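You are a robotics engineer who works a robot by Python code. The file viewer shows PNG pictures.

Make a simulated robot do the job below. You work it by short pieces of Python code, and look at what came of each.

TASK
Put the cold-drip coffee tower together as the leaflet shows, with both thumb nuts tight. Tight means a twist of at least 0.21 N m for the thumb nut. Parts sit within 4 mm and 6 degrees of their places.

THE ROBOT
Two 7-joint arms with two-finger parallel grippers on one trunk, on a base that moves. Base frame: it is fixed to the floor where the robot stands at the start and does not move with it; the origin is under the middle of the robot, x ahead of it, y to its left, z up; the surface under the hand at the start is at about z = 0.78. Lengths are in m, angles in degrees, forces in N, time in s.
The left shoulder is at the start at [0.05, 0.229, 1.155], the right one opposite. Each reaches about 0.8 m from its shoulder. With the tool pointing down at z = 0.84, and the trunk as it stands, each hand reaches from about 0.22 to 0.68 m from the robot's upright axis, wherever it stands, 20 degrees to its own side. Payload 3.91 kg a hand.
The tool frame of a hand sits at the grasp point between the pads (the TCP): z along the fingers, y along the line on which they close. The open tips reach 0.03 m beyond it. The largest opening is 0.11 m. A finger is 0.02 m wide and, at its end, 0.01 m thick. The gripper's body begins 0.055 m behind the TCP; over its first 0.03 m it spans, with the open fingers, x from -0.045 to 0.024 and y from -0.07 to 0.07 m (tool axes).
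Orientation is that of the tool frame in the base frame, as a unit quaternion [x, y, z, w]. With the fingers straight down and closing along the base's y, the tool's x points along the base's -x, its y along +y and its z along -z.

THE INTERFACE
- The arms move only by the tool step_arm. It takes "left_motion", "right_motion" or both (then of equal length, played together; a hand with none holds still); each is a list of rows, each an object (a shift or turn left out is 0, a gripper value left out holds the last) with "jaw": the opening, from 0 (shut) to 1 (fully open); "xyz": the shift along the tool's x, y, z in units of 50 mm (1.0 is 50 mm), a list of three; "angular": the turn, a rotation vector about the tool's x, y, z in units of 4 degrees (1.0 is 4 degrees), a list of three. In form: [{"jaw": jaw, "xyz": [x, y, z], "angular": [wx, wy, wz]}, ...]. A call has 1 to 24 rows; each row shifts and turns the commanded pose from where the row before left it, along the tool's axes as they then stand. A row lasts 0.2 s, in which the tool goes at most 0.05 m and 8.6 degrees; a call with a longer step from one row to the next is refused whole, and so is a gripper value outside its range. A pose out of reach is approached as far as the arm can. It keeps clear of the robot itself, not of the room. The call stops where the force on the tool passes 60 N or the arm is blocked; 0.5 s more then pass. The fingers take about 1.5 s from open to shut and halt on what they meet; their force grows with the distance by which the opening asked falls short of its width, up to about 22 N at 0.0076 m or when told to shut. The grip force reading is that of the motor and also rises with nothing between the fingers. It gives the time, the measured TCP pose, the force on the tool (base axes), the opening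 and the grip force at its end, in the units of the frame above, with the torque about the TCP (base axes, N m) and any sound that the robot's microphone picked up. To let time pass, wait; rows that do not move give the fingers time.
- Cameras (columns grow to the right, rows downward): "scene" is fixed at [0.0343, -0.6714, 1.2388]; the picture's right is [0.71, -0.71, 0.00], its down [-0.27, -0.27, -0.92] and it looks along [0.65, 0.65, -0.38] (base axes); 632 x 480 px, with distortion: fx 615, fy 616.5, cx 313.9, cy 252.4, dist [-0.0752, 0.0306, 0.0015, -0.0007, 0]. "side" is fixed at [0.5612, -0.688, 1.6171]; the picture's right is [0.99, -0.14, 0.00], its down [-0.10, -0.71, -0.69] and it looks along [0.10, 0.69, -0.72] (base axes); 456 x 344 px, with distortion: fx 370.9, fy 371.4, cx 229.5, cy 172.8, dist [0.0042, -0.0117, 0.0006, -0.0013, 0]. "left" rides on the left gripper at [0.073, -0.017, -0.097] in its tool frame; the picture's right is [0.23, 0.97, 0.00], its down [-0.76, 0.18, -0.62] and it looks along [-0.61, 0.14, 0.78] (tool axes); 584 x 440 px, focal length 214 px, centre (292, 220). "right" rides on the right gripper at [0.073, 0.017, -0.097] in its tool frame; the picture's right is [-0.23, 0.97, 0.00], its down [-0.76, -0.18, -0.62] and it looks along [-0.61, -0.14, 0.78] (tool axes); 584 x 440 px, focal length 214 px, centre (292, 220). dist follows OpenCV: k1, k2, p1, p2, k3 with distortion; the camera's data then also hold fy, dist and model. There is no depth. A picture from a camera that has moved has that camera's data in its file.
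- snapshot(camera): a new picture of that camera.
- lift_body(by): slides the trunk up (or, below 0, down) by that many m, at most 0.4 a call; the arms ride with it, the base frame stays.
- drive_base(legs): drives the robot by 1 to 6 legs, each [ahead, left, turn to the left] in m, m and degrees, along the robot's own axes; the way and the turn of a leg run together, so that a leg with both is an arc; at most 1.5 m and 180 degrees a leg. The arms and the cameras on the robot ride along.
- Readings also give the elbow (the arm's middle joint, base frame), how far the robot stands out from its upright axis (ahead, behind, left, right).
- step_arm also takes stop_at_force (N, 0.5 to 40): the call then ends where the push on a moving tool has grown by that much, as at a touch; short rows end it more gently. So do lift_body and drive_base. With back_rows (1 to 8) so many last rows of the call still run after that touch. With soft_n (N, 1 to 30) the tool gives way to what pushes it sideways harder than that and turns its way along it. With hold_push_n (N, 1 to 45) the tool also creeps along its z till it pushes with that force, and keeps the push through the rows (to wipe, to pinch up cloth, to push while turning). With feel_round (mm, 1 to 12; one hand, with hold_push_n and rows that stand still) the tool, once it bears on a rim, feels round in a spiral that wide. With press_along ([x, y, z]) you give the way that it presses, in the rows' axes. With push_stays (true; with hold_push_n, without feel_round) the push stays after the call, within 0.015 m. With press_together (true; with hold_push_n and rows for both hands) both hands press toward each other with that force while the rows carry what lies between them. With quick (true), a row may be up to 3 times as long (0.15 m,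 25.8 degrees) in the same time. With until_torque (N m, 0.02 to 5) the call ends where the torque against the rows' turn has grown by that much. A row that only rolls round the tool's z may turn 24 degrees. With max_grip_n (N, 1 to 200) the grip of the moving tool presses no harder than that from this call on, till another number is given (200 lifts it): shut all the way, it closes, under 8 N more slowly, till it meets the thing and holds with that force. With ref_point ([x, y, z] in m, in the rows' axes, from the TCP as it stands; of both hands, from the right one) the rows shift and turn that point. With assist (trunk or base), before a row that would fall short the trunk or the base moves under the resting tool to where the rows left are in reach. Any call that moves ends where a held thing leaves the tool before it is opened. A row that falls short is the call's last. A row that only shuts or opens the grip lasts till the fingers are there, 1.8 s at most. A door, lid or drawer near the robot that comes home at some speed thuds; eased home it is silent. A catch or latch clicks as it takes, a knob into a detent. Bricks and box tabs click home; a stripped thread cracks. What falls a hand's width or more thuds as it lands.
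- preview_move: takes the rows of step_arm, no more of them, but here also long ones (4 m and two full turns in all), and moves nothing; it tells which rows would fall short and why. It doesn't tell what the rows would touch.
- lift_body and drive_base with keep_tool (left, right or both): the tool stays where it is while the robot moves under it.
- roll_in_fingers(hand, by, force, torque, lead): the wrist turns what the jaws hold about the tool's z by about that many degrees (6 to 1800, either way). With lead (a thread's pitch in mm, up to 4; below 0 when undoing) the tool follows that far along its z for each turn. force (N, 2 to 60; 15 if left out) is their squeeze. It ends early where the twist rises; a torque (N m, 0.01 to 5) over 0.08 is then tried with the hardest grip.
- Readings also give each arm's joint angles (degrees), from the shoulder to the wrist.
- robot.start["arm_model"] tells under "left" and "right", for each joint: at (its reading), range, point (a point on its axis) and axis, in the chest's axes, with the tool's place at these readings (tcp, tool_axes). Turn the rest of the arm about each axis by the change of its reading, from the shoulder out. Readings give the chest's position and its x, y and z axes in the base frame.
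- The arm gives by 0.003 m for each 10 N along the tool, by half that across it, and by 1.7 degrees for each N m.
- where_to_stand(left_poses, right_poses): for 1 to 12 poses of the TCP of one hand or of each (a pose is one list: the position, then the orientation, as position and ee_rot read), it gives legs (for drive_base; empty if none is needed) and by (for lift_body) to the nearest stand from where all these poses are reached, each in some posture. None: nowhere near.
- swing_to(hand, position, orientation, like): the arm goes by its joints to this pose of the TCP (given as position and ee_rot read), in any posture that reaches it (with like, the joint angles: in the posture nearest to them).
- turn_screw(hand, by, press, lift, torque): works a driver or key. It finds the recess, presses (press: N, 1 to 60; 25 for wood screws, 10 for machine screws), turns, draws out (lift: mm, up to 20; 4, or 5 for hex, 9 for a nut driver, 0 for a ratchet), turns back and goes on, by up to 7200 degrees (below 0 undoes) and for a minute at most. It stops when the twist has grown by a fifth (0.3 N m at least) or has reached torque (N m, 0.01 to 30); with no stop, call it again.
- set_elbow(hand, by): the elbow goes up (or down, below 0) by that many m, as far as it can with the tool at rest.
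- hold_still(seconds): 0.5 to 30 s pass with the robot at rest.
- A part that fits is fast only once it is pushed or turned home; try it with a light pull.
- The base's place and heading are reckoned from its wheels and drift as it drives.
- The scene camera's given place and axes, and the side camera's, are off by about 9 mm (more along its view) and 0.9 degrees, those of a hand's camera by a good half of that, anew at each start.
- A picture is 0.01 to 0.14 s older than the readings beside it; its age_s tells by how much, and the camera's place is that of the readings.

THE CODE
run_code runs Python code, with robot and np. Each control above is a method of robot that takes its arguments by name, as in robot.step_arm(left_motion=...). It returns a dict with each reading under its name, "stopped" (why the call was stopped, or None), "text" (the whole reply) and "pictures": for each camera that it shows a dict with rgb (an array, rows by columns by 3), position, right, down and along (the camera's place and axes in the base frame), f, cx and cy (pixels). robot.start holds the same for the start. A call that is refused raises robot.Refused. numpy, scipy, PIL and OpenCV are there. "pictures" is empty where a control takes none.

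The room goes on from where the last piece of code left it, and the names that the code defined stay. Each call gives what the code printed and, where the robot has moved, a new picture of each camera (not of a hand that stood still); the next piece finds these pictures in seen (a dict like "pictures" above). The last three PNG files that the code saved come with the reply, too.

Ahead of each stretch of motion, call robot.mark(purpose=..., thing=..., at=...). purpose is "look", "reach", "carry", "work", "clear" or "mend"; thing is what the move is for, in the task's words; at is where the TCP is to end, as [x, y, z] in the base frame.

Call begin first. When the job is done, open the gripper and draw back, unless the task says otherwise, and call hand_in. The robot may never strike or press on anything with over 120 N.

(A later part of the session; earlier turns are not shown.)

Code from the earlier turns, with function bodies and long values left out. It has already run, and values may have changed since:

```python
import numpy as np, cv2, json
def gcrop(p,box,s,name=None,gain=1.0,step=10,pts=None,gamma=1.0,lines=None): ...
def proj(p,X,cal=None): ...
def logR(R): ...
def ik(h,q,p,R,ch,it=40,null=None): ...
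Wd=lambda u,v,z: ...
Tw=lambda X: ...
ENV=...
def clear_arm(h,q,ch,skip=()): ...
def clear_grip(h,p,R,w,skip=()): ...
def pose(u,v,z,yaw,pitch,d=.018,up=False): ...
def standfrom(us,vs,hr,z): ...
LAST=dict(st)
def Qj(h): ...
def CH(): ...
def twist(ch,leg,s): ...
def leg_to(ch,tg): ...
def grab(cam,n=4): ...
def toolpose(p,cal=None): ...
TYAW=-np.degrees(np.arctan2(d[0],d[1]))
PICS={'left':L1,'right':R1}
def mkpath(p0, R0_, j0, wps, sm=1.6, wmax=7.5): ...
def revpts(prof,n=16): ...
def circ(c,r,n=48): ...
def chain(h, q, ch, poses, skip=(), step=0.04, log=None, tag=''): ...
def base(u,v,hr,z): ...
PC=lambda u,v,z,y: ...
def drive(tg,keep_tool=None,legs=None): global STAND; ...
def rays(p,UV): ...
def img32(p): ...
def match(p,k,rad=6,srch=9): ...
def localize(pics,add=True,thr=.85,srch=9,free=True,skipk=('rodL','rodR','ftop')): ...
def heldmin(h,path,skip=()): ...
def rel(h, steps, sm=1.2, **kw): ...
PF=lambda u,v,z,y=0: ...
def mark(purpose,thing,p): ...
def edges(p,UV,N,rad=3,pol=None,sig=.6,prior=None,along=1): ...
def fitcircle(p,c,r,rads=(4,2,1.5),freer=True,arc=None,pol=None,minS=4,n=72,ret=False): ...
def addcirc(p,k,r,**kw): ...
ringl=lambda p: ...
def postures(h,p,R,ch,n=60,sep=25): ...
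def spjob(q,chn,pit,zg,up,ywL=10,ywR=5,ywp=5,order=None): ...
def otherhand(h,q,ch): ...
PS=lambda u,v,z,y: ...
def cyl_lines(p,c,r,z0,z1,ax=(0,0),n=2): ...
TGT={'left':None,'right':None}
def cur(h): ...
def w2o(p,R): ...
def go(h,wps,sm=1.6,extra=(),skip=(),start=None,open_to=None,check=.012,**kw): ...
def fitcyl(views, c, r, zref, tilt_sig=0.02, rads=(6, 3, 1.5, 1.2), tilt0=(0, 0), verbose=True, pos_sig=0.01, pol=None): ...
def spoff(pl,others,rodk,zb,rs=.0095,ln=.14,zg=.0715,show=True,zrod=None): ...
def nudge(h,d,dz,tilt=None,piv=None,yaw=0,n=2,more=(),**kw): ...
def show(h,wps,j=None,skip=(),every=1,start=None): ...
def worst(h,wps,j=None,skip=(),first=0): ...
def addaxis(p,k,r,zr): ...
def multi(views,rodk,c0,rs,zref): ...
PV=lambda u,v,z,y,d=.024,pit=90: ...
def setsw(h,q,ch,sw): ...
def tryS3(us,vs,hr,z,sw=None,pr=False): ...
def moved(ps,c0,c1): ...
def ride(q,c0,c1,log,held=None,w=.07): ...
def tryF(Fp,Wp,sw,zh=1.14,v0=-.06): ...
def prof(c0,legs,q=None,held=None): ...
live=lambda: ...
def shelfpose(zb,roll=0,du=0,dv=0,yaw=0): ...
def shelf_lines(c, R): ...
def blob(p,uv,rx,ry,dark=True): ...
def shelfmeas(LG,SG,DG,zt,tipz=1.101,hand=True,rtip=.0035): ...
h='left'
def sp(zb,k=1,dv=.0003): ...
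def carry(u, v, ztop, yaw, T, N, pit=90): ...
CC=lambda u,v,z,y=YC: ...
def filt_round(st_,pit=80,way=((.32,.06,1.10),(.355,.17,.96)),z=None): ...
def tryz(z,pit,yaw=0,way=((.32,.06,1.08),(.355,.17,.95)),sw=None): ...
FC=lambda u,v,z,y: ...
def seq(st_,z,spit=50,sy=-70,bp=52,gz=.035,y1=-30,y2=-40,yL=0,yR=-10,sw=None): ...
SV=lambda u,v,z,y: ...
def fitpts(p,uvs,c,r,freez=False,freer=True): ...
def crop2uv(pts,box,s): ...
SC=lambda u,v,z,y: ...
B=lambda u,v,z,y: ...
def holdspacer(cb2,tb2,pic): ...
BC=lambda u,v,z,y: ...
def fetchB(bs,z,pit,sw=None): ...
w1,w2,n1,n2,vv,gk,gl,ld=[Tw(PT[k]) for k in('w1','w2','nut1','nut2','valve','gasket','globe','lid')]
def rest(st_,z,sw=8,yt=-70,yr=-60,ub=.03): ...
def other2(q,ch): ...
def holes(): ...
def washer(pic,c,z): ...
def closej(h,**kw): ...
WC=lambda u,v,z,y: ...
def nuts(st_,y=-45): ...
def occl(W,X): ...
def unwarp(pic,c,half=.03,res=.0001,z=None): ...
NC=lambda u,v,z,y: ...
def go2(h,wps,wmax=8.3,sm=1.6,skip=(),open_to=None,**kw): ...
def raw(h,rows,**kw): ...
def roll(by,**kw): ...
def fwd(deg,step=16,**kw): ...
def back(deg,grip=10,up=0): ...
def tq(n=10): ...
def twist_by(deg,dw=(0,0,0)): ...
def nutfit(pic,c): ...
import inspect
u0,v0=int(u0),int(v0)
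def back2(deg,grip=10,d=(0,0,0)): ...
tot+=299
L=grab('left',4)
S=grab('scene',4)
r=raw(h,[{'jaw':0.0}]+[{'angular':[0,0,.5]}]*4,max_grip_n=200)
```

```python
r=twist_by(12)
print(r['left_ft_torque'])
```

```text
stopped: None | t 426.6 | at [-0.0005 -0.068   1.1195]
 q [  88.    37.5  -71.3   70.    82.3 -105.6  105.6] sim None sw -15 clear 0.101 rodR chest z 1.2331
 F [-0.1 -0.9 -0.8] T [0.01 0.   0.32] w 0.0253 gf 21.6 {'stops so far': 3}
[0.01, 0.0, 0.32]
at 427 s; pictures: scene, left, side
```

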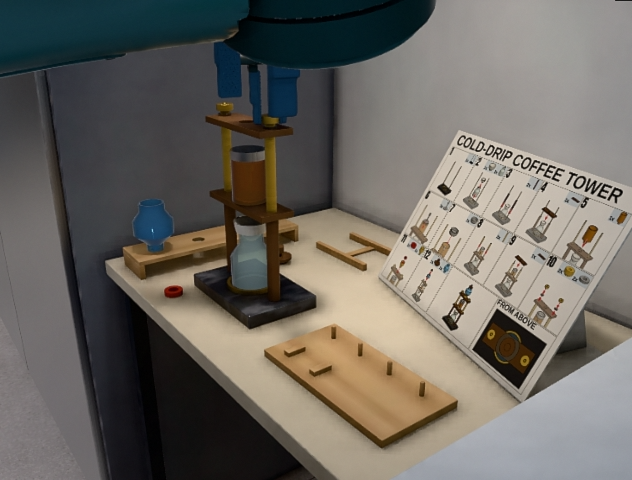

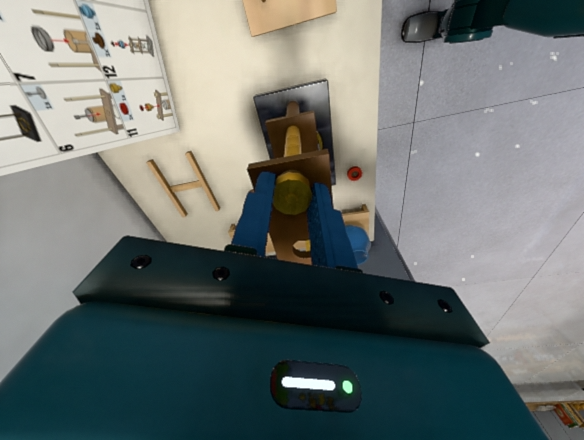

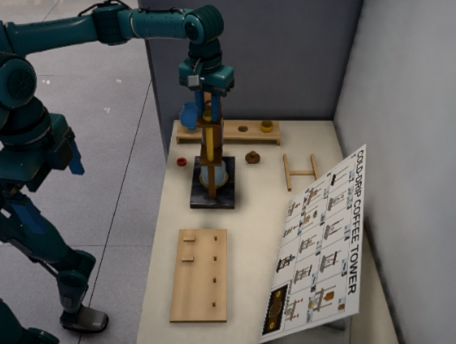

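```python
ENV['nutR']=('c',0,-.0695,.014,1.081,1.102)
L=grab('left',4); S=grab('scene',6)
gcrop(S,(378,235,490,345),9,'a.png',step=0)
gcrop(L,(60,0,185,150),6,'b.png',step=0)
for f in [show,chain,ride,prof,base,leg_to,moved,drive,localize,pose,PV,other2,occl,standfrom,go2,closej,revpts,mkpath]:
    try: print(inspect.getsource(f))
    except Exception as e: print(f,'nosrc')
print(ENV)
```

```text
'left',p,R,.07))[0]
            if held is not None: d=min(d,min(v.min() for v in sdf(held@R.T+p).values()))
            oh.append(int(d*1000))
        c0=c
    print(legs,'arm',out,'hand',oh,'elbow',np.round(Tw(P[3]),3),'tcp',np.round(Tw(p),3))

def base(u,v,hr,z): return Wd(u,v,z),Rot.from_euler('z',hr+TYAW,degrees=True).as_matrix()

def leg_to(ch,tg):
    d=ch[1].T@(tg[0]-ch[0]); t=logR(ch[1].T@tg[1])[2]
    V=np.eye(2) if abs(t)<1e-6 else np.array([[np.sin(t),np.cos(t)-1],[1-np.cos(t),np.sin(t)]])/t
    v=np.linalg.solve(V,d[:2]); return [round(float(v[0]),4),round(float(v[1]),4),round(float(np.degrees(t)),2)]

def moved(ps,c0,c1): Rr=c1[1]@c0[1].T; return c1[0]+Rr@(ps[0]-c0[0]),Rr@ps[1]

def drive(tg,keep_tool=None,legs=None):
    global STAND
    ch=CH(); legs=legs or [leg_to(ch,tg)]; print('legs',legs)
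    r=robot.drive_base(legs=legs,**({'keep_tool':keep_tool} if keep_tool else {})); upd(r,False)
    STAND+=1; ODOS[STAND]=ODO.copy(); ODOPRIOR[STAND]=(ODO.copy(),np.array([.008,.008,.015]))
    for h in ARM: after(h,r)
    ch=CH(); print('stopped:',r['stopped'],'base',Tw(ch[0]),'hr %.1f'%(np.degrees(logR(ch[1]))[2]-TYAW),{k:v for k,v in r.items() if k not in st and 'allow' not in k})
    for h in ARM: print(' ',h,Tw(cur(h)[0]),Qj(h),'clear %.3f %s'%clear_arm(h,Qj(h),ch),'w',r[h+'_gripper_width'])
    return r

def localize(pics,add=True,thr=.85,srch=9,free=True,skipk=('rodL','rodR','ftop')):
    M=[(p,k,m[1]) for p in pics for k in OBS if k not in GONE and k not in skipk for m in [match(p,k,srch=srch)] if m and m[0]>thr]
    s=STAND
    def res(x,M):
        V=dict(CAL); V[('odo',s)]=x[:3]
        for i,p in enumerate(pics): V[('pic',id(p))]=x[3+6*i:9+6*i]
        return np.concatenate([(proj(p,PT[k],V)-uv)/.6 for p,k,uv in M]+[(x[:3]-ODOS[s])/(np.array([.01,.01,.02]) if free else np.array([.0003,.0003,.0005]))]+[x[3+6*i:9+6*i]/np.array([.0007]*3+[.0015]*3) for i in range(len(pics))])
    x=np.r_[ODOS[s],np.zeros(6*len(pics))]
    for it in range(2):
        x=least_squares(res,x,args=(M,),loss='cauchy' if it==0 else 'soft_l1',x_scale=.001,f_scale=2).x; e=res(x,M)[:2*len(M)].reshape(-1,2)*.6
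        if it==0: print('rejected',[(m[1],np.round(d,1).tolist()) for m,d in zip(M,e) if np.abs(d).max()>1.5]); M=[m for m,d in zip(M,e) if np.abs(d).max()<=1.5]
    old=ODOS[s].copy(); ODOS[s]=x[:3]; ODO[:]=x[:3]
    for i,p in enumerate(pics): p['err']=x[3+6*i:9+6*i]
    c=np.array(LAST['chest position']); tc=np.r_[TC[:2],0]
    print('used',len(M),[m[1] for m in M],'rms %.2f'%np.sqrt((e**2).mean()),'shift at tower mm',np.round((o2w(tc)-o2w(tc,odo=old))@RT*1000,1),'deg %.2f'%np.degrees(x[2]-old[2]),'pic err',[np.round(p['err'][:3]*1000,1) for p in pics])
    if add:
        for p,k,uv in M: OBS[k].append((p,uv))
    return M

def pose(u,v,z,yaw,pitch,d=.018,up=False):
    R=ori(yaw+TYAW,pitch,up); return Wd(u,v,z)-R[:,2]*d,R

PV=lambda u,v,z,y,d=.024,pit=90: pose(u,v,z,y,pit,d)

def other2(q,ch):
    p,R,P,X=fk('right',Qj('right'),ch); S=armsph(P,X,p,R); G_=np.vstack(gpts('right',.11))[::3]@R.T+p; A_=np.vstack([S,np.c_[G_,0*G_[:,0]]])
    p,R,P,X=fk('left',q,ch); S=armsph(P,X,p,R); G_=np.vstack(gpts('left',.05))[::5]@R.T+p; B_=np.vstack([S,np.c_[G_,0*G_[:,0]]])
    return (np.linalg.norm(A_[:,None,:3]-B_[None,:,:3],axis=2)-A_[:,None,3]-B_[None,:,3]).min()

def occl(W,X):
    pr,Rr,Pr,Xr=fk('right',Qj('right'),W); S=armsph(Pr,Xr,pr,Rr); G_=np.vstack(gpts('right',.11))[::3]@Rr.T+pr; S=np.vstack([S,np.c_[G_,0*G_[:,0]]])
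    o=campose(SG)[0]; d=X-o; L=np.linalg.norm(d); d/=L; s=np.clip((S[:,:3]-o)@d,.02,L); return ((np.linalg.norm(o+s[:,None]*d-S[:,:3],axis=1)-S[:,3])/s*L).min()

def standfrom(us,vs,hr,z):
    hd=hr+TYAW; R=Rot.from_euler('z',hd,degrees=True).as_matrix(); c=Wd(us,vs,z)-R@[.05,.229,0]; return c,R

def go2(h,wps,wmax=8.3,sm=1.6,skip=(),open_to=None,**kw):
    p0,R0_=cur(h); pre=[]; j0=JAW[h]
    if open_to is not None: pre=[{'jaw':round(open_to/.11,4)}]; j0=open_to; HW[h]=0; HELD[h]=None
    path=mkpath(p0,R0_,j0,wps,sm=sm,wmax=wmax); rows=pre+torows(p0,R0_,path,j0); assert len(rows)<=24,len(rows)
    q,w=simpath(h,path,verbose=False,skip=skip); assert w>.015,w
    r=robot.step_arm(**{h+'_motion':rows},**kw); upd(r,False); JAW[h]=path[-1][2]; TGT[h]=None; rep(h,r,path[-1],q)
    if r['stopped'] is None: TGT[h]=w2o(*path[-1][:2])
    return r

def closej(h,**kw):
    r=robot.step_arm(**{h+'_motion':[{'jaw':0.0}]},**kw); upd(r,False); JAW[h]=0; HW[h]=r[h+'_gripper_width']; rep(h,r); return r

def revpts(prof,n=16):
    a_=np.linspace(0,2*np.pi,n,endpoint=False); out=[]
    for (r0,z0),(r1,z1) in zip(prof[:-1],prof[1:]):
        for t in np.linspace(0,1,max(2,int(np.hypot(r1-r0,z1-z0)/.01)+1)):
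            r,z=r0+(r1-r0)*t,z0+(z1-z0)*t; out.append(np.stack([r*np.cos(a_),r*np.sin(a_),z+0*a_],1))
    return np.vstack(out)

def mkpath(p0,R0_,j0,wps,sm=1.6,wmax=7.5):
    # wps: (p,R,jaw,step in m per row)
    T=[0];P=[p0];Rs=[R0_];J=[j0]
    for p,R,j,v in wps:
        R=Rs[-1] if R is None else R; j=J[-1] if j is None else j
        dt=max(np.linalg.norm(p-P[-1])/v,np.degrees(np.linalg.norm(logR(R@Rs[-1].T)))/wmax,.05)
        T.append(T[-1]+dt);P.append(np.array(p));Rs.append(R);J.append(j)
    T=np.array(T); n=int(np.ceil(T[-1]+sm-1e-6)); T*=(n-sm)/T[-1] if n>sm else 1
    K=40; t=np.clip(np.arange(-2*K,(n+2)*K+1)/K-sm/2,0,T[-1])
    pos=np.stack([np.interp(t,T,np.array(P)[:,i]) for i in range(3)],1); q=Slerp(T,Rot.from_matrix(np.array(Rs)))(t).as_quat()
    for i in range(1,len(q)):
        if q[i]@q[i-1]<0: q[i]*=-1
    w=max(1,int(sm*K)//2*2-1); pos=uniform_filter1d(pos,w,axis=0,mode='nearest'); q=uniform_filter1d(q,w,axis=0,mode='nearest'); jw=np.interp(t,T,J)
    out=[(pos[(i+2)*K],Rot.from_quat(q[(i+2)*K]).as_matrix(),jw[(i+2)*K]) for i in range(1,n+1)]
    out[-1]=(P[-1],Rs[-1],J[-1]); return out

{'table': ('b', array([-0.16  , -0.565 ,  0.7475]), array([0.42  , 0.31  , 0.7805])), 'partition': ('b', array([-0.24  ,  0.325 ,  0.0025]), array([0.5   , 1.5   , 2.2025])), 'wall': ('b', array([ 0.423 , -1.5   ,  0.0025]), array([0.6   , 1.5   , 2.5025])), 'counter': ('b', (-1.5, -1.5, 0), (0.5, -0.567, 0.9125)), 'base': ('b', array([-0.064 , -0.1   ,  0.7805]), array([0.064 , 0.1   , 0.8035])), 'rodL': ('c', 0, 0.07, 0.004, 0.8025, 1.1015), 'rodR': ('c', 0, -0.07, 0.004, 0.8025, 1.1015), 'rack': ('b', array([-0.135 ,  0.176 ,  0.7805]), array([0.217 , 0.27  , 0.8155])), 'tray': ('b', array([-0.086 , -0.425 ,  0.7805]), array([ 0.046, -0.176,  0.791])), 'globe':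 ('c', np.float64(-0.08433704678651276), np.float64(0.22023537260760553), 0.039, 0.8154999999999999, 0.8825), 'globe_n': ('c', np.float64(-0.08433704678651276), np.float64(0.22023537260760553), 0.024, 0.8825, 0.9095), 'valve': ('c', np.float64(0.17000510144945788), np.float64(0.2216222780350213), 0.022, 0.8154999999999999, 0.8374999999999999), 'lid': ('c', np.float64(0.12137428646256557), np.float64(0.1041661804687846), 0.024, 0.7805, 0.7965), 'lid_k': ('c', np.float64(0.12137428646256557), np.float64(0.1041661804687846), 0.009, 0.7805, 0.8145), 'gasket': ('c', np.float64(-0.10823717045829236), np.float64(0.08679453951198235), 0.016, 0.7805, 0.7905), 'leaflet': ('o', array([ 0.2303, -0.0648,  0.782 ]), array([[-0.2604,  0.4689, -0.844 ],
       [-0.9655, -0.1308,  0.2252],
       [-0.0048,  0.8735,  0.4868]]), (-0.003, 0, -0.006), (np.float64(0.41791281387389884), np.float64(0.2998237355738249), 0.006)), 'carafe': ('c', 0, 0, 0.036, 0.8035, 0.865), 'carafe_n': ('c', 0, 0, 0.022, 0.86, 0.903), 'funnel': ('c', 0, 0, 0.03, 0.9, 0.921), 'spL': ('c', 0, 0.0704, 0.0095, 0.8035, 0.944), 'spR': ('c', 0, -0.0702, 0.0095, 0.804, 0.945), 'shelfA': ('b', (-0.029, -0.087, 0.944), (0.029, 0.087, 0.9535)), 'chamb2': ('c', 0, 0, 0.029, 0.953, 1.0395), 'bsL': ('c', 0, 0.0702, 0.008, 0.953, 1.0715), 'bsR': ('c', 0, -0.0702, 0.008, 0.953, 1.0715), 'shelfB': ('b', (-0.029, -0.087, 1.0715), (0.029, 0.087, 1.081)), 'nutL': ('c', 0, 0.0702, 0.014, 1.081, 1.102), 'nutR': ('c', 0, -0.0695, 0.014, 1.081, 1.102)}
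at 427 s; pictures: a.png, b.png
```

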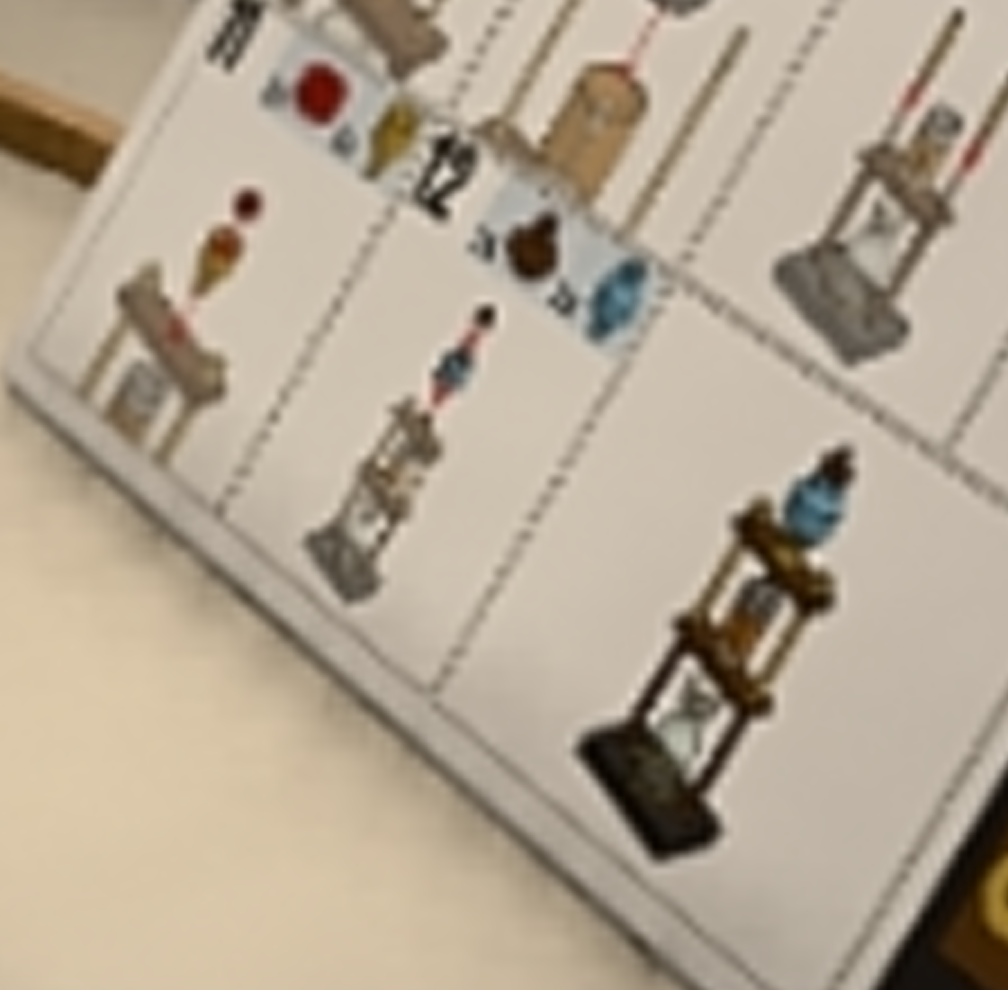

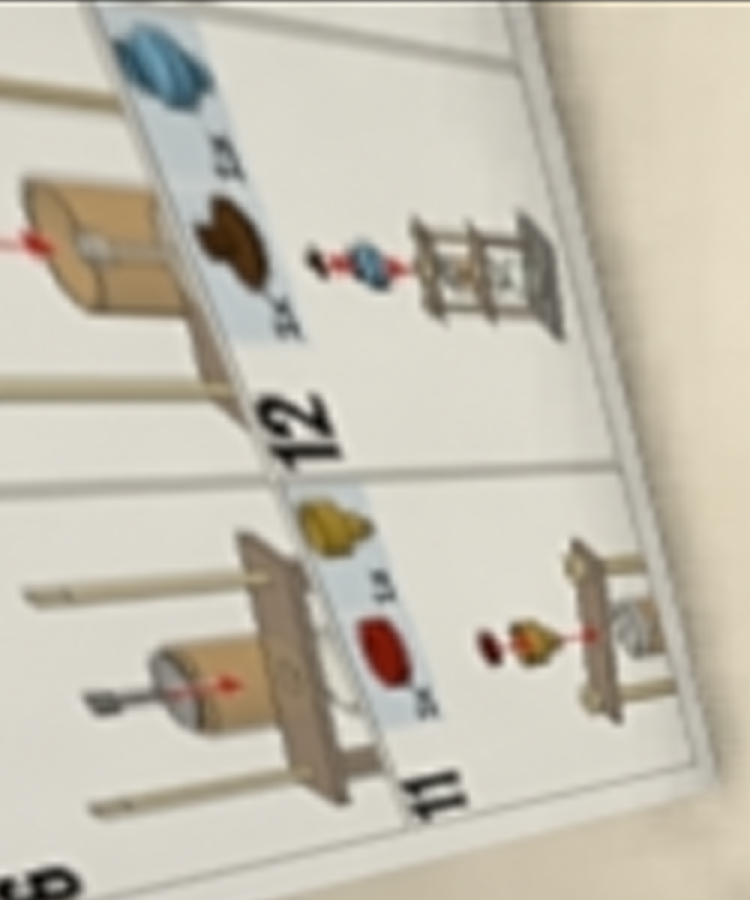

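```python
ENV0=dict(ENV)
def rest(W,sw,yv=0,pv=63,yvp=-25,yg=-35,pg=86,ygp=-35,yl=0,pl=65,ylp=-20,yd=-35,pd=55,ydp=-35,q0=None,verbose=True):
    ENV.clear(); ENV.update(ENV0); log=[]; res=[]
    q=Qj(h) if q0 is None else q0
    s=[PV(.05,.02,1.16,20,.024,70)]
    q,e=ik(h,q,*s[0],W,60); q=setsw(h,q,W,sw)
    def C(tag,poses):
        nonlocal q
        q,c,m,e=chain(h,q,W,poses,log=log,tag=tag); g=min(clear_grip(h,*ps,.05)[0] for ps in poses); log[-1]+='b%d%s'%(g[0]*1000,g[1][:4]); res.append((c,m,e,g[0]))
    C('toV',[PV(.10,.15,1.12,yv,.024,pv),PV(vv[0],vv[1],.90,yv,.024,pv),PV(vv[0],vv[1],.828,yv,.024,pv)]); qv=q.copy()
    C('V',[PV(vv[0],vv[1],.90,yv,.024,pv),PV(.11,.14,1.13,yv,.024,pv),PV(0,0,1.15,yvp,.024,pv),PV(0,0,1.093,yvp,.024,pv),PV(0,0,1.14,yvp,.024,pv)])
    C('toG',[PV(-.10,.06,1.13,yg,.027,pg),PV(gk[0],gk[1],.86,yg,.027,pg),PV(gk[0],gk[1],.787,yg,.027,pg)]); qg=q.copy()
    C('G',[PV(gk[0],gk[1],.86,yg,.027,pg),PV(-.09,.06,1.12,yg,.027,pg),PV(0,0,1.125,ygp,.027,pg),PV(0,0,1.10,ygp,.027,pg),PV(0,0,1.13,ygp,.027,pg)])
    C('toB',[PV(-.08,.12,1.12,yl,.02,pl),PV(gl[0],gl[1]-.02,.96,yl,.02,pl),PV(gl[0],gl[1],.902,yl,.02,pl)]); qb=q.copy()
    C('B',[PV(gl[0],gl[1],.94,yl,.02,pl),PV(-.085,.12,1.2,yl,.02,pl),PV(0,0,1.23,ylp,.02,pl),PV(0,0,1.185,ylp,.02,pl),PV(0,0,1.23,ylp,.02,pl)])
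    ENV.pop('globe'); ENV.pop('globe_n'); ENV.pop('valve'); ENV['gl2']=('c',0,0,.039,1.081,1.195)
    C('toL',[PV(.08,.15,1.2,yd,.024,pd),PV(.11,.15,.92,yd,.024,pd),PV(ld[0],ld[1],.86,yd,.024,pd),PV(ld[0],ld[1],.806,yd,.024,pd)]); qd=q.copy()
    C('L',[PV(ld[0],ld[1],.86,yd,.024,pd),PV(.11,.15,.92,yd,.024,pd),PV(.08,.15,1.22,yd,.024,pd),PV(0,0,1.24,ydp,.024,pd),PV(0,0,1.21,ydp,.024,pd)])
    ENV.clear(); ENV.update(ENV0)
    if verbose: print(' '.join(log)); print('   q',[np.round(x).astype(int).tolist() for x in(qv,qg,qb,qd)])
    return np.array(res)
import time; t0=time.time()
for u_,v_,hr_ in [(-.485,-.262,-9),(-.46,-.24,-9),(-.485,-.2,-9)]:
    for sw in(-10,15,40):
        print(u_,v_,hr_,sw); rest(base(u_,v_,hr_,1.233),sw)
print(time.time()-t0)
```

```text
-0.485 -0.262 -9 -10
toV[30 part|19 j6|sw13]b46part V[30 part|21 j4|sw-9]b46part toG[30 part|9 j6|sw26]b28shel G[30 part|11 j6|sw-8]b28shel toB[33 part|13 j4|sw18]b46part B[30 part|15 j6|sw-19]b46part toL[27 part|19 j6|sw16]b10shel L[27 part|27 j4|sw-16]b10shel
   q [[61, 56, -86, 43, 98, -38, -8], [66, 81, -111, 109, 67, -47, 11], [87, 109, -115, 112, 71, -39, 20], [54, 63, -85, 64, 117, -29, -48]]
-0.485 -0.262 -9 15
toV[31 part|9 j3|sw39]b46part V[33 part|7 j3|sw0]b46part toG[30 part|0 j3|sw36]b28shel G[30 part|0 j3|sw7]b28shel toB[32 part|9 j3|sw-12]b46part B[32 part|8 j6|sw-6]b46part toL[27 part|21 j5|sw32]b10shel L[28 part|21 j3|sw-11]b10shel
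   q [[77, 54, -123, 43, 128, -29, -15], [97, 75, -147, 109, 70, -39, 16], [132, 125, -138, 112, 62, -63, 6], [72, 62, -115, 64, 143, -22, -61]]
-0.485 -0.262 -9 40
toV[33 part|0 j3|sw42]b46part V[35 part|0 j3|sw3]b46part toG[30 part|0 j3|sw36]b28shel G[30 part|0 j3|sw7]b28shel toB[32 part|9 j3|sw-12]b46part B[32 part|8 j6|sw-6]b46part toL[27 part|21 j5|sw32]b10shel L[28 part|21 j3|sw-11]b10shel
   q [[79, 53, -127, 43, 132, -29, -16], [97, 75, -147, 109, 70, -39, 16], [132, 125, -138, 112, 62, -63, 6], [72, 62, -115, 64, 143, -22, -61]]
-0.46 -0.24 -9 -10
toV[0 part|16 j6|sw16]b46part V[0 part|14 j4|sw-9]b46part toG[0 part|9 j6|sw26]b28shel G[1 part|11 j6|sw-9]b28shel toB[4 part|7 j4|sw18]b46part B[1 part|10 j4|sw-19]b46part toL[0 part|18 j6|sw18]b10shel L[0 part|21 j4|sw-17]b10shel
   q [[62, 63, -90, 58, 89, -35, 6], [64, 81, -110, 115, 61, -48, 19], [87, 113, -117, 119, 64, -40, 25], [54, 67, -88, 75, 108, -24, -36]]
-0.46 -0.24 -9 15
toV[0 part|6 j3|sw41]b46part V[2 part|4 j3|sw0]b46part toG[0 part|0 j3|sw36]b28shel G[0 part|0 j3|sw6]b28shel toB[5 part|7 j4|sw-14]b46part B[1 part|6 j6|sw-6]b46part toL[0 part|18 j3|sw33]b10shel L[1 part|17 j3|sw-11]b10shel
   q [[85, 58, -132, 58, 116, -23, 1], [96, 76, -147, 115, 62, -40, 25], [129, 130, -136, 119, 59, -65, 8], [75, 65, -119, 75, 132, -16, -49]]
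-0.46 -0.24 -9 40
toV[1 part|0 j3|sw43]b46part V[3 part|0 j3|sw2]b46part toG[0 part|0 j3|sw36]b28shel G[0 part|0 j3|sw6]b28shel toB[5 part|7 j4|sw-14]b46part B[1 part|6 j6|sw-6]b46part toL[0 part|18 j3|sw33]b10shel L[1 part|17 j3|sw-11]b10shel
   q [[86, 58, -135, 58, 118, -22, 0], [96, 76, -147, 115, 62, -40, 25], [129, 130, -136, 119, 59, -65, 8], [75, 65, -119, 75, 132, -16, -49]]
-0.485 -0.2 -9 -10
toV[-25 part|15 j6|sw10]b46part V[-24 part|18 j4|sw-9]b46part toG[-25 part|10 j6|sw19]b28shel G[-24 part|11 j6|sw-9]b28shel toB[-25 part|7 j4|sw20]b46part B[-25 part|9 j4|sw-17]b46part toL[-25 part|18 j6|sw11]b10shel L[-25 part|24 j4|sw-16]b10shel
   q [[61, 57, -85, 56, 82, -38, 12], [60, 74, -102, 113, 60, -53, 24], [76, 105, -108, 121, 57, -40, 40], [52, 61, -82, 73, 96, -27, -25]]
-0.485 -0.2 -9 15
toV[-24 part|19 j3|sw35]b46part V[-23 part|18 j3|sw5]b46part toG[-25 part|3 j3|sw35]b28shel G[-25 part|2 j3|sw15]b28shel toB[-16 part|2 j3|sw-10]b46part B[-17 part|9 j4|sw4]b46part toL[-25 part|17 j3|sw32]b10shel L[-25 part|17 j3|sw-1]b10shel
   q [[81, 54, -123, 56, 105, -27, 10], [93, 66, -144, 113, 63, -41, 33], [132, 123, -144, 121, 54, -64, 21], [76, 58, -120, 73, 124, -15, -37]]
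-0.485 -0.2 -9 40
toV[-19 part|0 j3|sw43]b46part V[-14 part|0 j3|sw15]b46part toG[-25 part|0 j3|sw37]b28shel G[-25 part|0 j3|sw17]b28shel toB[-14 part|1 j3|sw-15]b46part B[-15 part|8 j3|sw6]b46part toL[-25 part|15 j3|sw33]b10shel L[-25 part|14 j3|sw0]b10shel
   q [[86, 52, -134, 56, 115, -23, 7], [95, 65, -146, 113, 63, -39, 34], [136, 126, -145, 121, 54, -67, 18], [77, 58, -122, 73, 126, -15, -39]]
6.517365217208862
at 427 s; pictures: none, as the robot has not moved
```

```python
for n in ['W1','W2','W3','W4','W5']:
    if n in globals():
        W=globals()[n]
        try: print(n,Tw(W[0]),np.degrees(logR(W[1]))[2]-TYAW)
        except Exception as e: print(n,'?')
ch=CH(); print('now',Tw(ch[0]),np.degrees(logR(ch[1]))[2]-TYAW, LAST['stands out'],LAST['robot x, y, heading'])
for u_,v_,hr_ in [(-.485,-.258,-9),(-.50,-.258,-9),(-.51,-.256,-9)]:
    print(u_,v_,hr_); rest(base(u_,v_,hr_,1.233),-12)
p,R=cur(h); print(np.degrees(np.arctan2(-R[0,1],R[1,1]))-TYAW)
```

```text
W2 [-0.4875 -0.2712  1.205 ] -7.000000000000009
W3 [-0.4932 -0.2804  1.235 ] -9.000000000000005
W4 [-0.602  -0.243   1.2341] -9.211533867407242
now [-0.6012 -0.2457  1.2331] -9.014693963933551 [0.626, 0.295, 0.472, 0.416] [-0.0124, -0.0769, -18.3]
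-0.485 -0.258 -9
toV[27 part|17 j6|sw10]b46part V[26 part|20 j4|sw-10]b46part toG[27 part|9 j6|sw25]b28shel G[26 part|10 j6|sw-10]b28shel toB[29 part|13 j4|sw20]b46part B[28 part|14 j6|sw-20]b46part toL[24 part|18 j6|sw13]b10shel L[24 part|26 j6|sw-17]b10shel
   q [[59, 56, -82, 44, 94, -39, -7], [62, 80, -105, 109, 67, -48, 12], [81, 108, -111, 112, 70, -38, 22], [50, 63, -80, 65, 112, -30, -45]]
-0.5 -0.258 -9
toV[33 part|18 j6|sw6]b46part V[32 part|24 j4|sw-10]b46part toG[33 part|9 j6|sw24]b28shel G[33 part|10 j6|sw-10]b28shel toB[35 part|15 j6|sw20]b46part B[34 part|14 j6|sw-20]b46part toL[28 part|19 j6|sw10]b10shel L[28 part|26 j6|sw-17]b10shel
   q [[60, 52, -79, 36, 95, -41, -12], [62, 79, -104, 106, 69, -49, 10], [79, 105, -109, 110, 71, -38, 22], [50, 60, -77, 60, 112, -33, -47]]
-0.51 -0.256 -9
toV[36 part|18 j6|sw3]b46part V[35 part|26 j4|sw-10]b46part toG[36 part|9 j6|sw23]b28shel G[35 part|10 j6|sw-10]b28shel toB[38 part|15 j6|sw21]b46part B[36 part|15 j6|sw-20]b46part toL[30 part|19 j6|sw8]b10shel L[30 part|26 j6|sw-17]b10shel
   q [[60, 48, -76, 30, 96, -42, -16], [61, 77, -102, 105, 70, -49, 9], [78, 104, -107, 109, 72, -38, 23], [51, 58, -76, 57, 112, -34, -48]]
65.43506414840367
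at 427 s; pictures: none, as the robot has not moved
```

```python
p,R=cur(h)
wps=[(p+[0,0,.035],R,None,.025),(*PV(-.005,.0,1.16,42,.024,80),.06,.04),(*PV(-.005,.13,1.155,0,.024,63),.062,.04)]
worst(h,wps,j=.045,first=1)
path,q=show(h,wps,j=.045,every=2)
ch=CH(); leg=[.105,0,0]; W5=twist(ch,leg,1); print(Tw(W5[0]))
log=[]; ride(q,ch,W5,log); print(log); prof(ch,[leg],q=q)
print(other2(q,ch))
```

```text
13 rows {'arm': (0.074, 'partition', 13), 'body': (0.08, 'nutR', 1), 'joint': (4.823, 'j6', 5), 'ik': (-0.0, '', 13), 'other': (0.233, '', 1), 'fing': (0.016, 'nutR', 2)} end q [ 90  72 -70  91  78 -86  26]
 1 [-0.    -0.068  1.127] [  89   37  -71   70   83 -106  106] sw -15 el [-0.23  0.1   1.23] arm 0.108 nutR body 0.080 nutR fing 0.008 nutR   
 3 [-0.002 -0.055  1.16 ] [  92   38  -71   70   82 -110  100] sw -16 el [-0.24  0.11  1.25] arm 0.141 nutR body 0.113 nutR fing 0.028 nutR   
 5 [-0.006 -0.018  1.177] [  95   43  -72   75   80 -110   85] sw -15 el [-0.25  0.13  1.26] arm 0.128 partition body 0.126 nutR fing 0.046 nutR   
 7 [-0.01   0.021  1.182] [  95   51  -72   81   77 -107   70] sw -14 el [-0.27  0.16  1.26] arm 0.100 partition body 0.130 nutR fing 0.053 nutL   
 9 [-0.012  0.063  1.18 ] [  94   59  -72   87   76 -100   55] sw -14 el [-0.3   0.2   1.25] arm 0.080 partition body 0.129 nutL fing 0.049 nutL   
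11 [-0.014  0.105  1.178] [ 92  68 -71  90  77 -92  37] sw -14 el [-0.34  0.23  1.24] arm 0.077 partition body 0.123 nutL fing 0.045 nutL   
13 [-0.016  0.13   1.176] [ 90  72 -70  91  78 -86  26] sw -14 el [-0.36  0.24  1.24] arm 0.074 partition body 0.122 nutL fing 0.044 nutL   
[-0.4975 -0.2621  1.2331]
["ride{'arm': (39, 'parti'), 'hand': (43, 'nutL'), 'cam': (177, ''), 'r': (155, 'self')}"]
[[0.105, 0, 0]] arm [69, 61, 53, 47, 42, 39] hand [43, 44, 51, 61, 74, 89] elbow [-0.257  0.225  1.241] tcp [0.088 0.114 1.176]
0.3402750747874336
at 427 s; pictures: none, as the robot has not moved
```

```python
wps=[(p+[0,0,.028],R,None,.022),(*PV(-.005,-.005,1.15,42,.024,72),.058,.04),(*PV(-.005,.13,1.15,0,.024,63),.062,.04)]
w=worst(h,wps,j=.045,first=1)
assert w['joint']>8 and w['fing']>.01
mark('clear','thumb nut',wps[-1][0])
r=go(h,wps,open_to=.045)
assert r['stopped'] is None
ch=CH(); W5=twist(ch,leg,1); prof(ch,[leg])
mark('reach','valve',moved(cur(h),ch,W5)[0])
r=drive(None,legs=[leg]); TGT['left']=None
L=grab('left',4); Rr_=grab('right',4); PICS[h]=L
M=localize([L,Rr_]); ch=CH(); print(Tw(ch[0]),np.degrees(logR(ch[1]))[2]-TYAW,Tw(cur(h)[0]))
```

```text
13 rows {'arm': (0.074, 'partition', 13), 'body': (0.079, 'nutR', 1), 'joint': (6.131, 'j6', 3), 'ik': (-0.0, '', 13), 'other': (0.232, '', 4), 'fing': (0.013, 'nutR', 2)} end q [ 91  73 -72  91  79 -85  26]
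Traceback (most recent call last):
  File "code199", line 3, in <module>
    assert w['joint']>8 and w['fing']>.01
           ^^^^^^^^^^^^^^^^^^^^^^^^^^^^^^
AssertionError
at 427 s; pictures: none, as the robot has not moved
```

```python
mark('clear','thumb nut',wps[-1][0])
r=go(h,wps,open_to=.045)
assert r['stopped'] is None
ch=CH(); W5=twist(ch,leg,1); prof(ch,[leg])
assert clear_arm(h,Qj(h),W5)[0]>.025
mark('reach','valve',moved(cur(h),ch,W5)[0])
r=drive(None,legs=[leg]); TGT['left']=None
L=grab('left',4); Rr_=grab('right',4); PICS[h]=L
M=localize([L,Rr_]); ch=CH(); print(Tw(ch[0]),np.degrees(logR(ch[1]))[2]-TYAW,Tw(cur(h)[0]))
```

```text
stopped: None | t 429.9 | at [-0.0148  0.1314  1.1705] miss [ 1.1  1.4 -0.9] deg [ 0.01 -0.45 -0.35]
 q [ 94.5  73.3 -76.2  91.2  79.6 -83.5  25.7] sim [ 91.  73. -72.  91.  79. -85.  26.] sw -12 clear 0.074 partition chest z 1.2329
 F [-0.5  0.5 -0.7] T [-0.03 -0.    0.01] w 0.0613 gf 0.0 {'stops so far': 3}
[[0.105, 0, 0]] arm [69, 62, 53, 46, 42, 38] hand [37, 39, 46, 58, 72, 86] elbow [-0.261  0.227  1.246] tcp [0.088 0.114 1.171]
legs [[0.105, 0, 0]]
stopped: None base [-0.496  -0.2615  1.2315] hr -8.9 {'stops so far': 3}
  left [0.0893 0.1152 1.1706] [ 94.5  73.3 -76.2  91.3  79.5 -83.7  25.9] clear 0.038 partition w 0.0613
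  right [-0.1058 -0.407   1.2021] [  97.8   26.6  -69.7  101.1  -77.8  111.7 -101.9] clear 0.155 self w 0.1099
rejected [('bFR', [6.3, -3.6])]
used 7 ['TBL', 'valve', 'tFL', 'tFR', 'tBR', 'tBL', 'bBR'] rms 0.63 shift at tower mm [-2.7 -1.6  0. ] deg -0.02 pic err [array([-0.3,  0.1, -0.1]), array([ 0.3, -0.1,  0.1])]
[-0.4988 -0.2629  1.2315] -8.93398372253906 [0.0865 0.1136 1.1705]
at 431 s; pictures: scene, right, left, side
```

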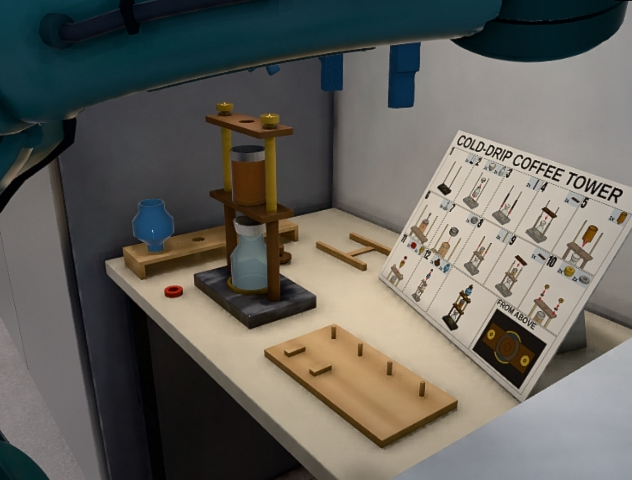

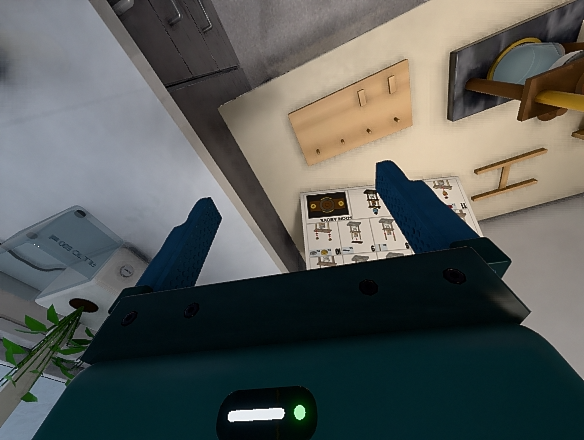

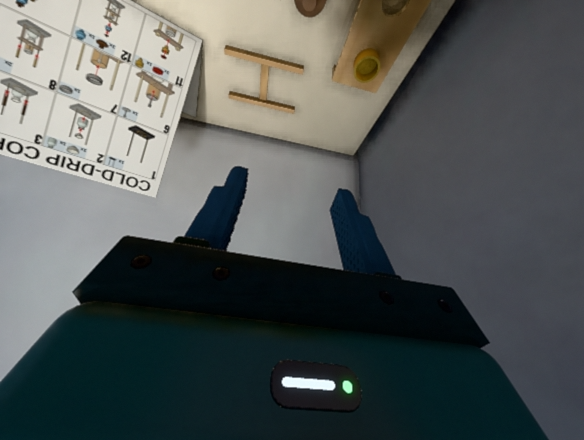

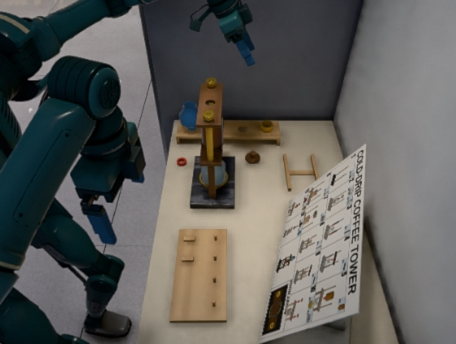

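```python
S=grab('scene',4); gcrop(S,(195,90,305,150),9,'a.png',gamma=.7)
ps=PV(vv[0],vv[1],.828,0,.024,63)
hov=(ps[0]-ps[1][:,2]*.012+[0,0,.035],ps[1])
wps=[(*PV(.14,.19,1.08,0,.024,63),None,.048),(*PV(.162,.221,.93,0,.024,63),None,.045),(*hov,None,.025)]
worst(h,wps); path,q=show(h,wps,every=2)
print(clear_grip(h,*ps,.062))
```

```text
10 rows {'arm': (0.04, 'partition', 2), 'body': (0.046, 'partition', 8), 'fing': (0.028, 'valve', 10), 'joint': (32.891, 'j6', 1), 'ik': (-0.0, '', 10), 'other': (0.344, '', 1)} end q [ 65  59 -83  48  92 -44  -5]
 1 [0.092 0.123 1.162] [ 94  73 -77  89  80 -82  24] sw -11 el [-0.26  0.23  1.24] arm 0.040 partition body 0.102 nutL fing 0.084 shelfB   
 3 [0.124 0.18  1.107] [ 88  72 -79  76  81 -72  13] sw  -7 el [-0.26  0.22  1.23] arm 0.041 partition body 0.084 nutL fing 0.098 partition   
 5 [0.14  0.205 1.028] [ 80  70 -81  67  84 -61   7] sw   0 el [-0.25  0.22  1.21] arm 0.048 partition body 0.062 partition fing 0.073 partition   
 7 [0.151 0.22  0.95 ] [ 71  64 -83  56  89 -50   0] sw   4 el [-0.23  0.2   1.18] arm 0.045 partition body 0.047 partition fing 0.058 partition   
 9 [0.153 0.221 0.902] [ 66  60 -83  49  92 -45  -4] sw   7 el [-0.22  0.19  1.16] arm 0.044 partition body 0.046 partition fing 0.035 valve   
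10 [0.153 0.221 0.895] [ 65  59 -83  48  92 -44  -5] sw   8 el [-0.22  0.18  1.16] arm 0.044 partition body 0.046 partition fing 0.028 valve   
[(0.046, 'partition'), (0.0026, 'rack')]
at 431 s; pictures: a.png
```

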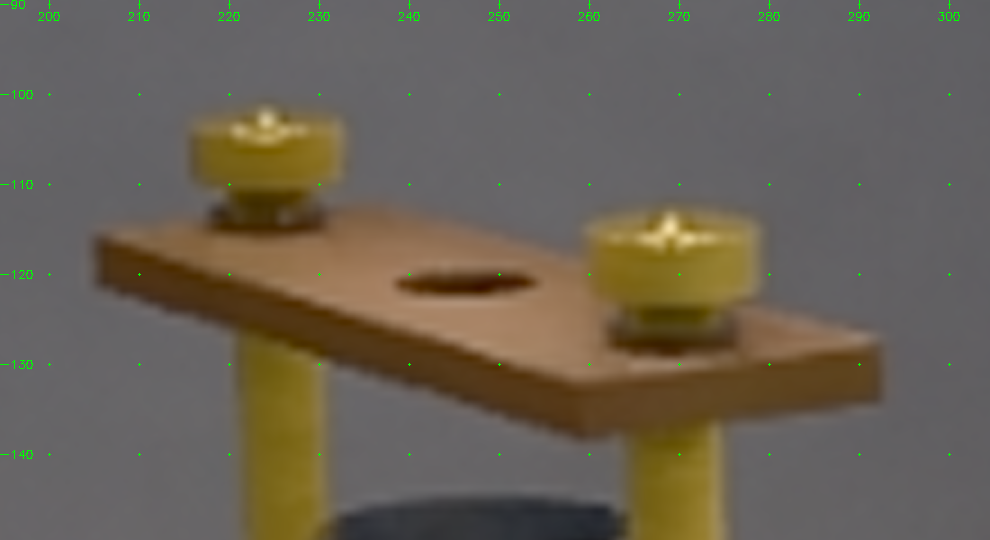

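```python
mark('reach','valve',ps[0])
r=go(h,wps)
L=grab('left',4); PICS[h]=L
c=Wd(*vv); uv=proj(L,c[None])[0]; print(uv); u0,v0=int(uv[0]),int(uv[1])
gcrop(L,(u0-50,v0-50,u0+50,v0+40),9,'a.png',gamma=.6,lines=[proj(L,circ(c,.021)),proj(L,circ(c-[0,0,.02],.021))])
```

```text
stopped: None | t 433.8 | at [0.1533 0.2188 0.8944] miss [ 0.1 -2.2 -0.7] deg [-0.06 -0.19 -0.13]
 q [ 63.6  59.  -80.   47.8  90.8 -44.5  -4.6] sim [ 65.  59. -83.  48.  92. -44.  -5.] sw 7 clear 0.045 partition chest z 1.2336
 F [-0.2  0.5  0.5] T [0.01 0.   0.02] w 0.0613 gf 0.0 {'stops so far': 3}
[298.735  157.6615]
at 434 s; pictures: scene, left, side, a.png
```

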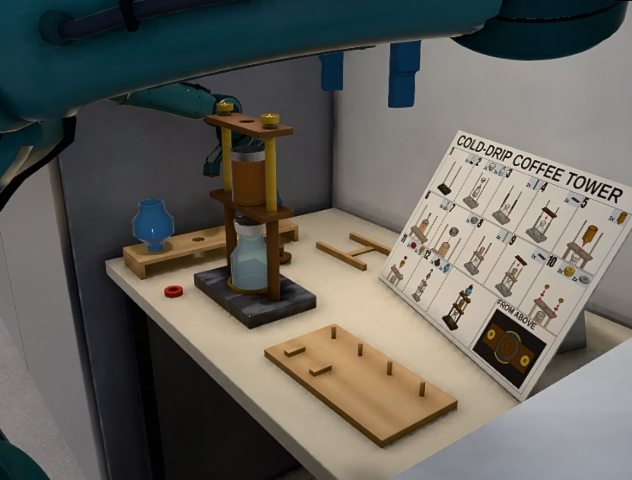

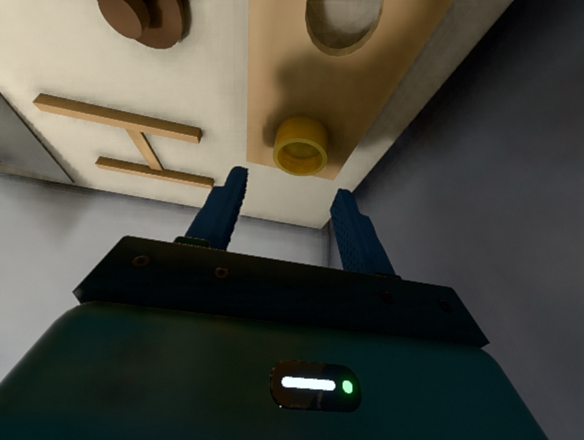

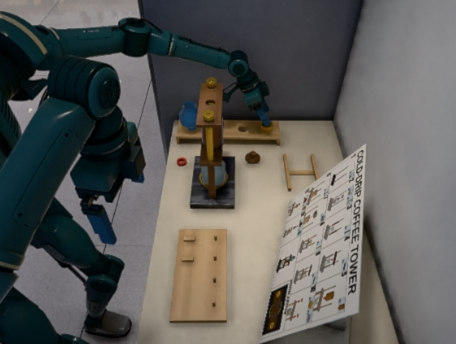

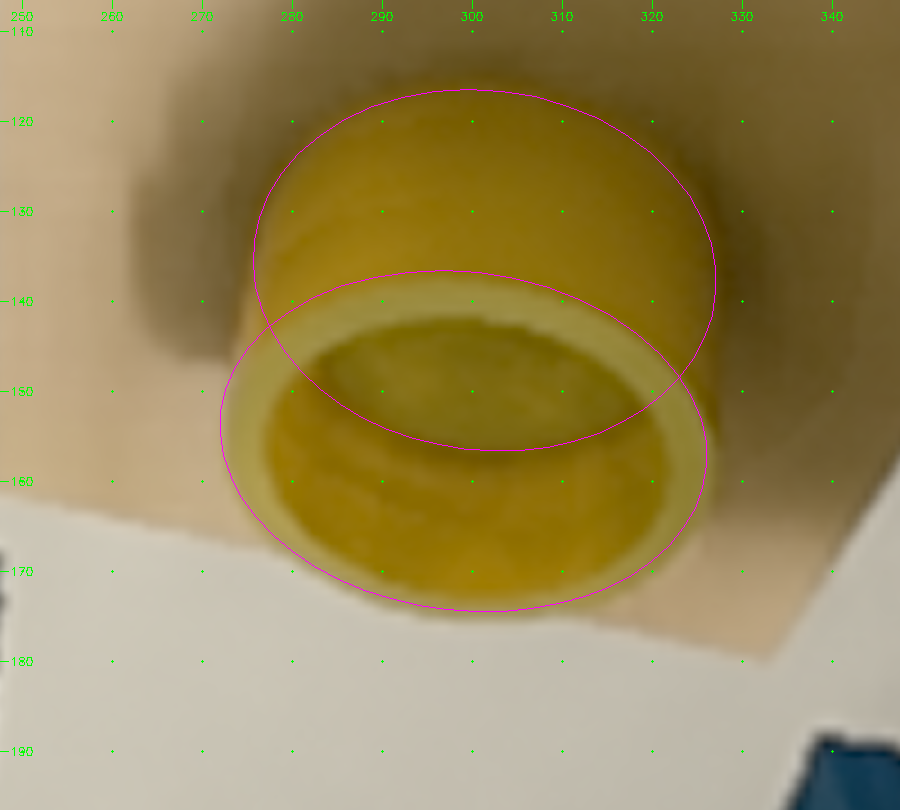

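```python
co,ro=fitcircle(L,c,.021,rads=(2,1.5,1.2),minS=2)
ci,ri=fitcircle(L,co,.0172,rads=(2,1.5,1.2),minS=2)
lines=[proj(L,circ(ci,ri))]+[proj(L,circ(ci-[0,0,d_],ri))[0:49] for d_ in(.012,.016)]
gcrop(L,(u0-50,v0-50,u0+50,v0+40),9,'a.png',gamma=.6,lines=lines)
t,Rt=toolpose(L); print(Tw(t),Tw(cur(h)[0]))
# lid as seen from here
c2=Wd(*ld); uv=proj(L,c2[None])[0]; print(uv)
gcrop(L,(85,0,205,60),8,'b.png',gamma=.6,lines=[proj(L,circ(c2,.009)),proj(L,circ(c2-[0,0,.018],.024))])
```

```text
circle [0.1708 0.2217 0.8367] moved mm [1.2 0.7] r 0.0213 inl 69/72
  circle [0.1709 0.2217 0.8367] moved mm [0.1 0. ] r 0.0177 inl 67/72
[0.154  0.2186 0.8952] [0.1533 0.2202 0.8948]
[121.9142  21.1869]
at 434 s; pictures: a.png, b.png
```

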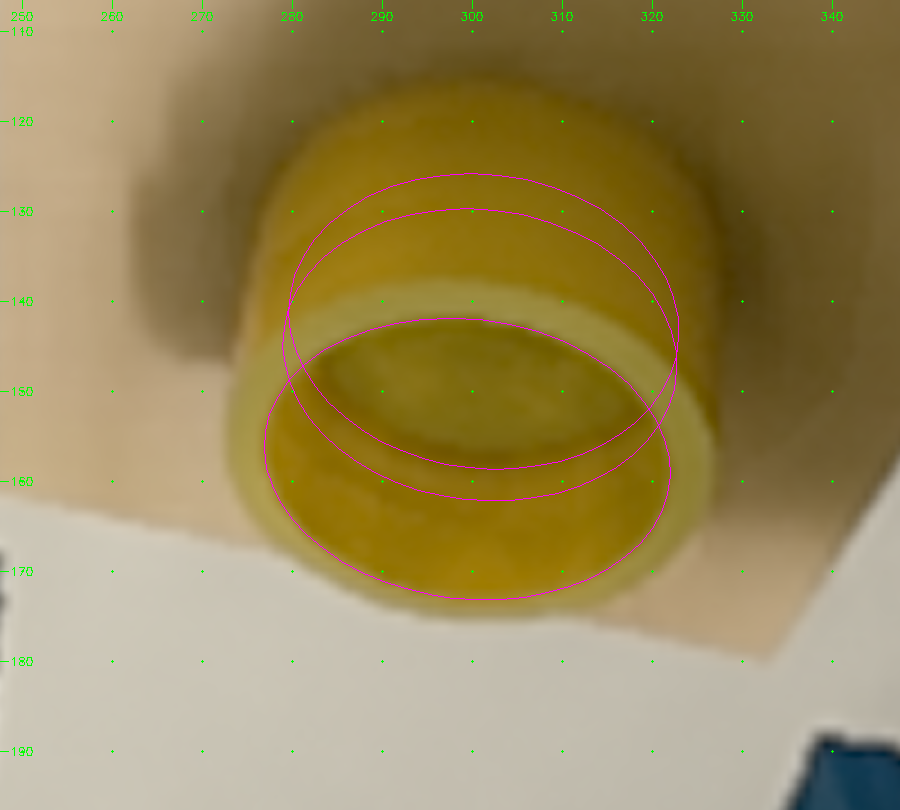

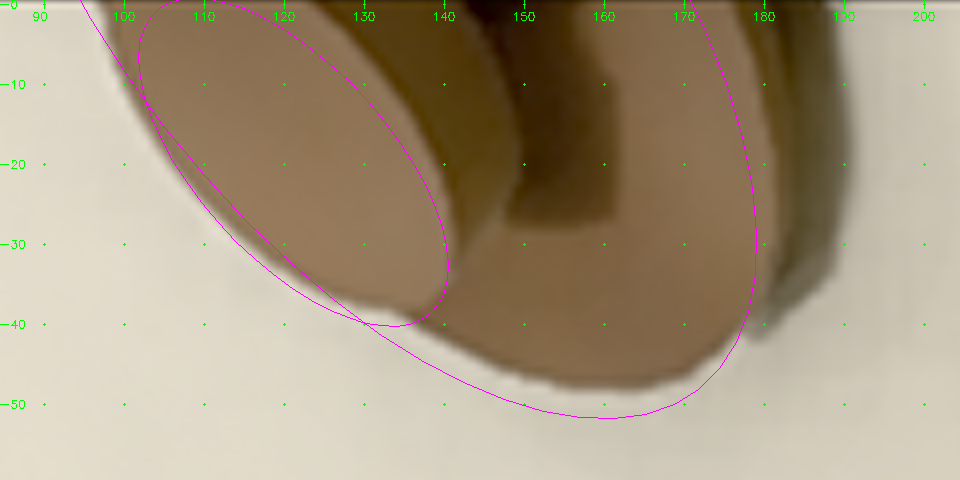

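```python
off=cur(h)[0]-t; print(off)
cg=np.r_[co[:2],.8288]; R=ps[1]; pg=cg-R[:,2]*.0235+off*.5
wps=[(pg+[0,0,.012]-R[:,2]*.002,R,.058,.018),(pg,R,.056,.008)]
worst(h,wps,skip=('valve',))
mark('reach','valve',pg)
r=go(h,wps,sm=1.3,stop_at_force=6)
L=grab('left',4); PICS[h]=L
uv=proj(L,co[None])[0]; u0,v0=int(uv[0]),int(uv[1])
co2,ro=fitcircle(L,co,.0213,rads=(2.5,1.5,1.2),minS=2)
t,Rt=toolpose(L); print('in tool',(np.r_[co2[:2],.8288]-t)@Rt)
gcrop(L,(u0-70,v0-70,u0+70,v0+45),7,'a.png',gamma=.6,lines=[proj(L,circ(co2,ro))])
```

```text
[-0.0005  0.0016 -0.0003]
6 rows {'arm': (0.043, 'partition', 3), 'body': (0.045, 'partition', 6), 'fing': (0.003, 'rack', 6), 'joint': (31.925, 'j4', 6), 'ik': (-0.0, '', 6), 'other': (0.344, '', 6)} end q [ 60  51 -78  34  96 -42 -14]
stopped: None | t 436.1 | at [0.1595 0.2217 0.8496] miss [-0.3 -0.7 -0. ] deg [-0.04 -0.04  0.28]
 q [ 59.3  51.1 -76.6  34.2  95.2 -41.7 -13.7] sim [ 60.  51. -78.  34.  96. -42. -14.] sw 5 clear 0.043 partition chest z 1.2336
 F [ 0.1 -0.1  0.7] T [ 0.    0.   -0.02] w 0.0564 gf 0.0 {'stops so far': 3}
  circle [0.1703 0.2215 0.8367] moved mm [-0.5 -0.1] r 0.0212 inl 70/72
in tool [ 0.0003 -0.0001  0.0233]
at 436 s; pictures: scene, left, side, a.png
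```

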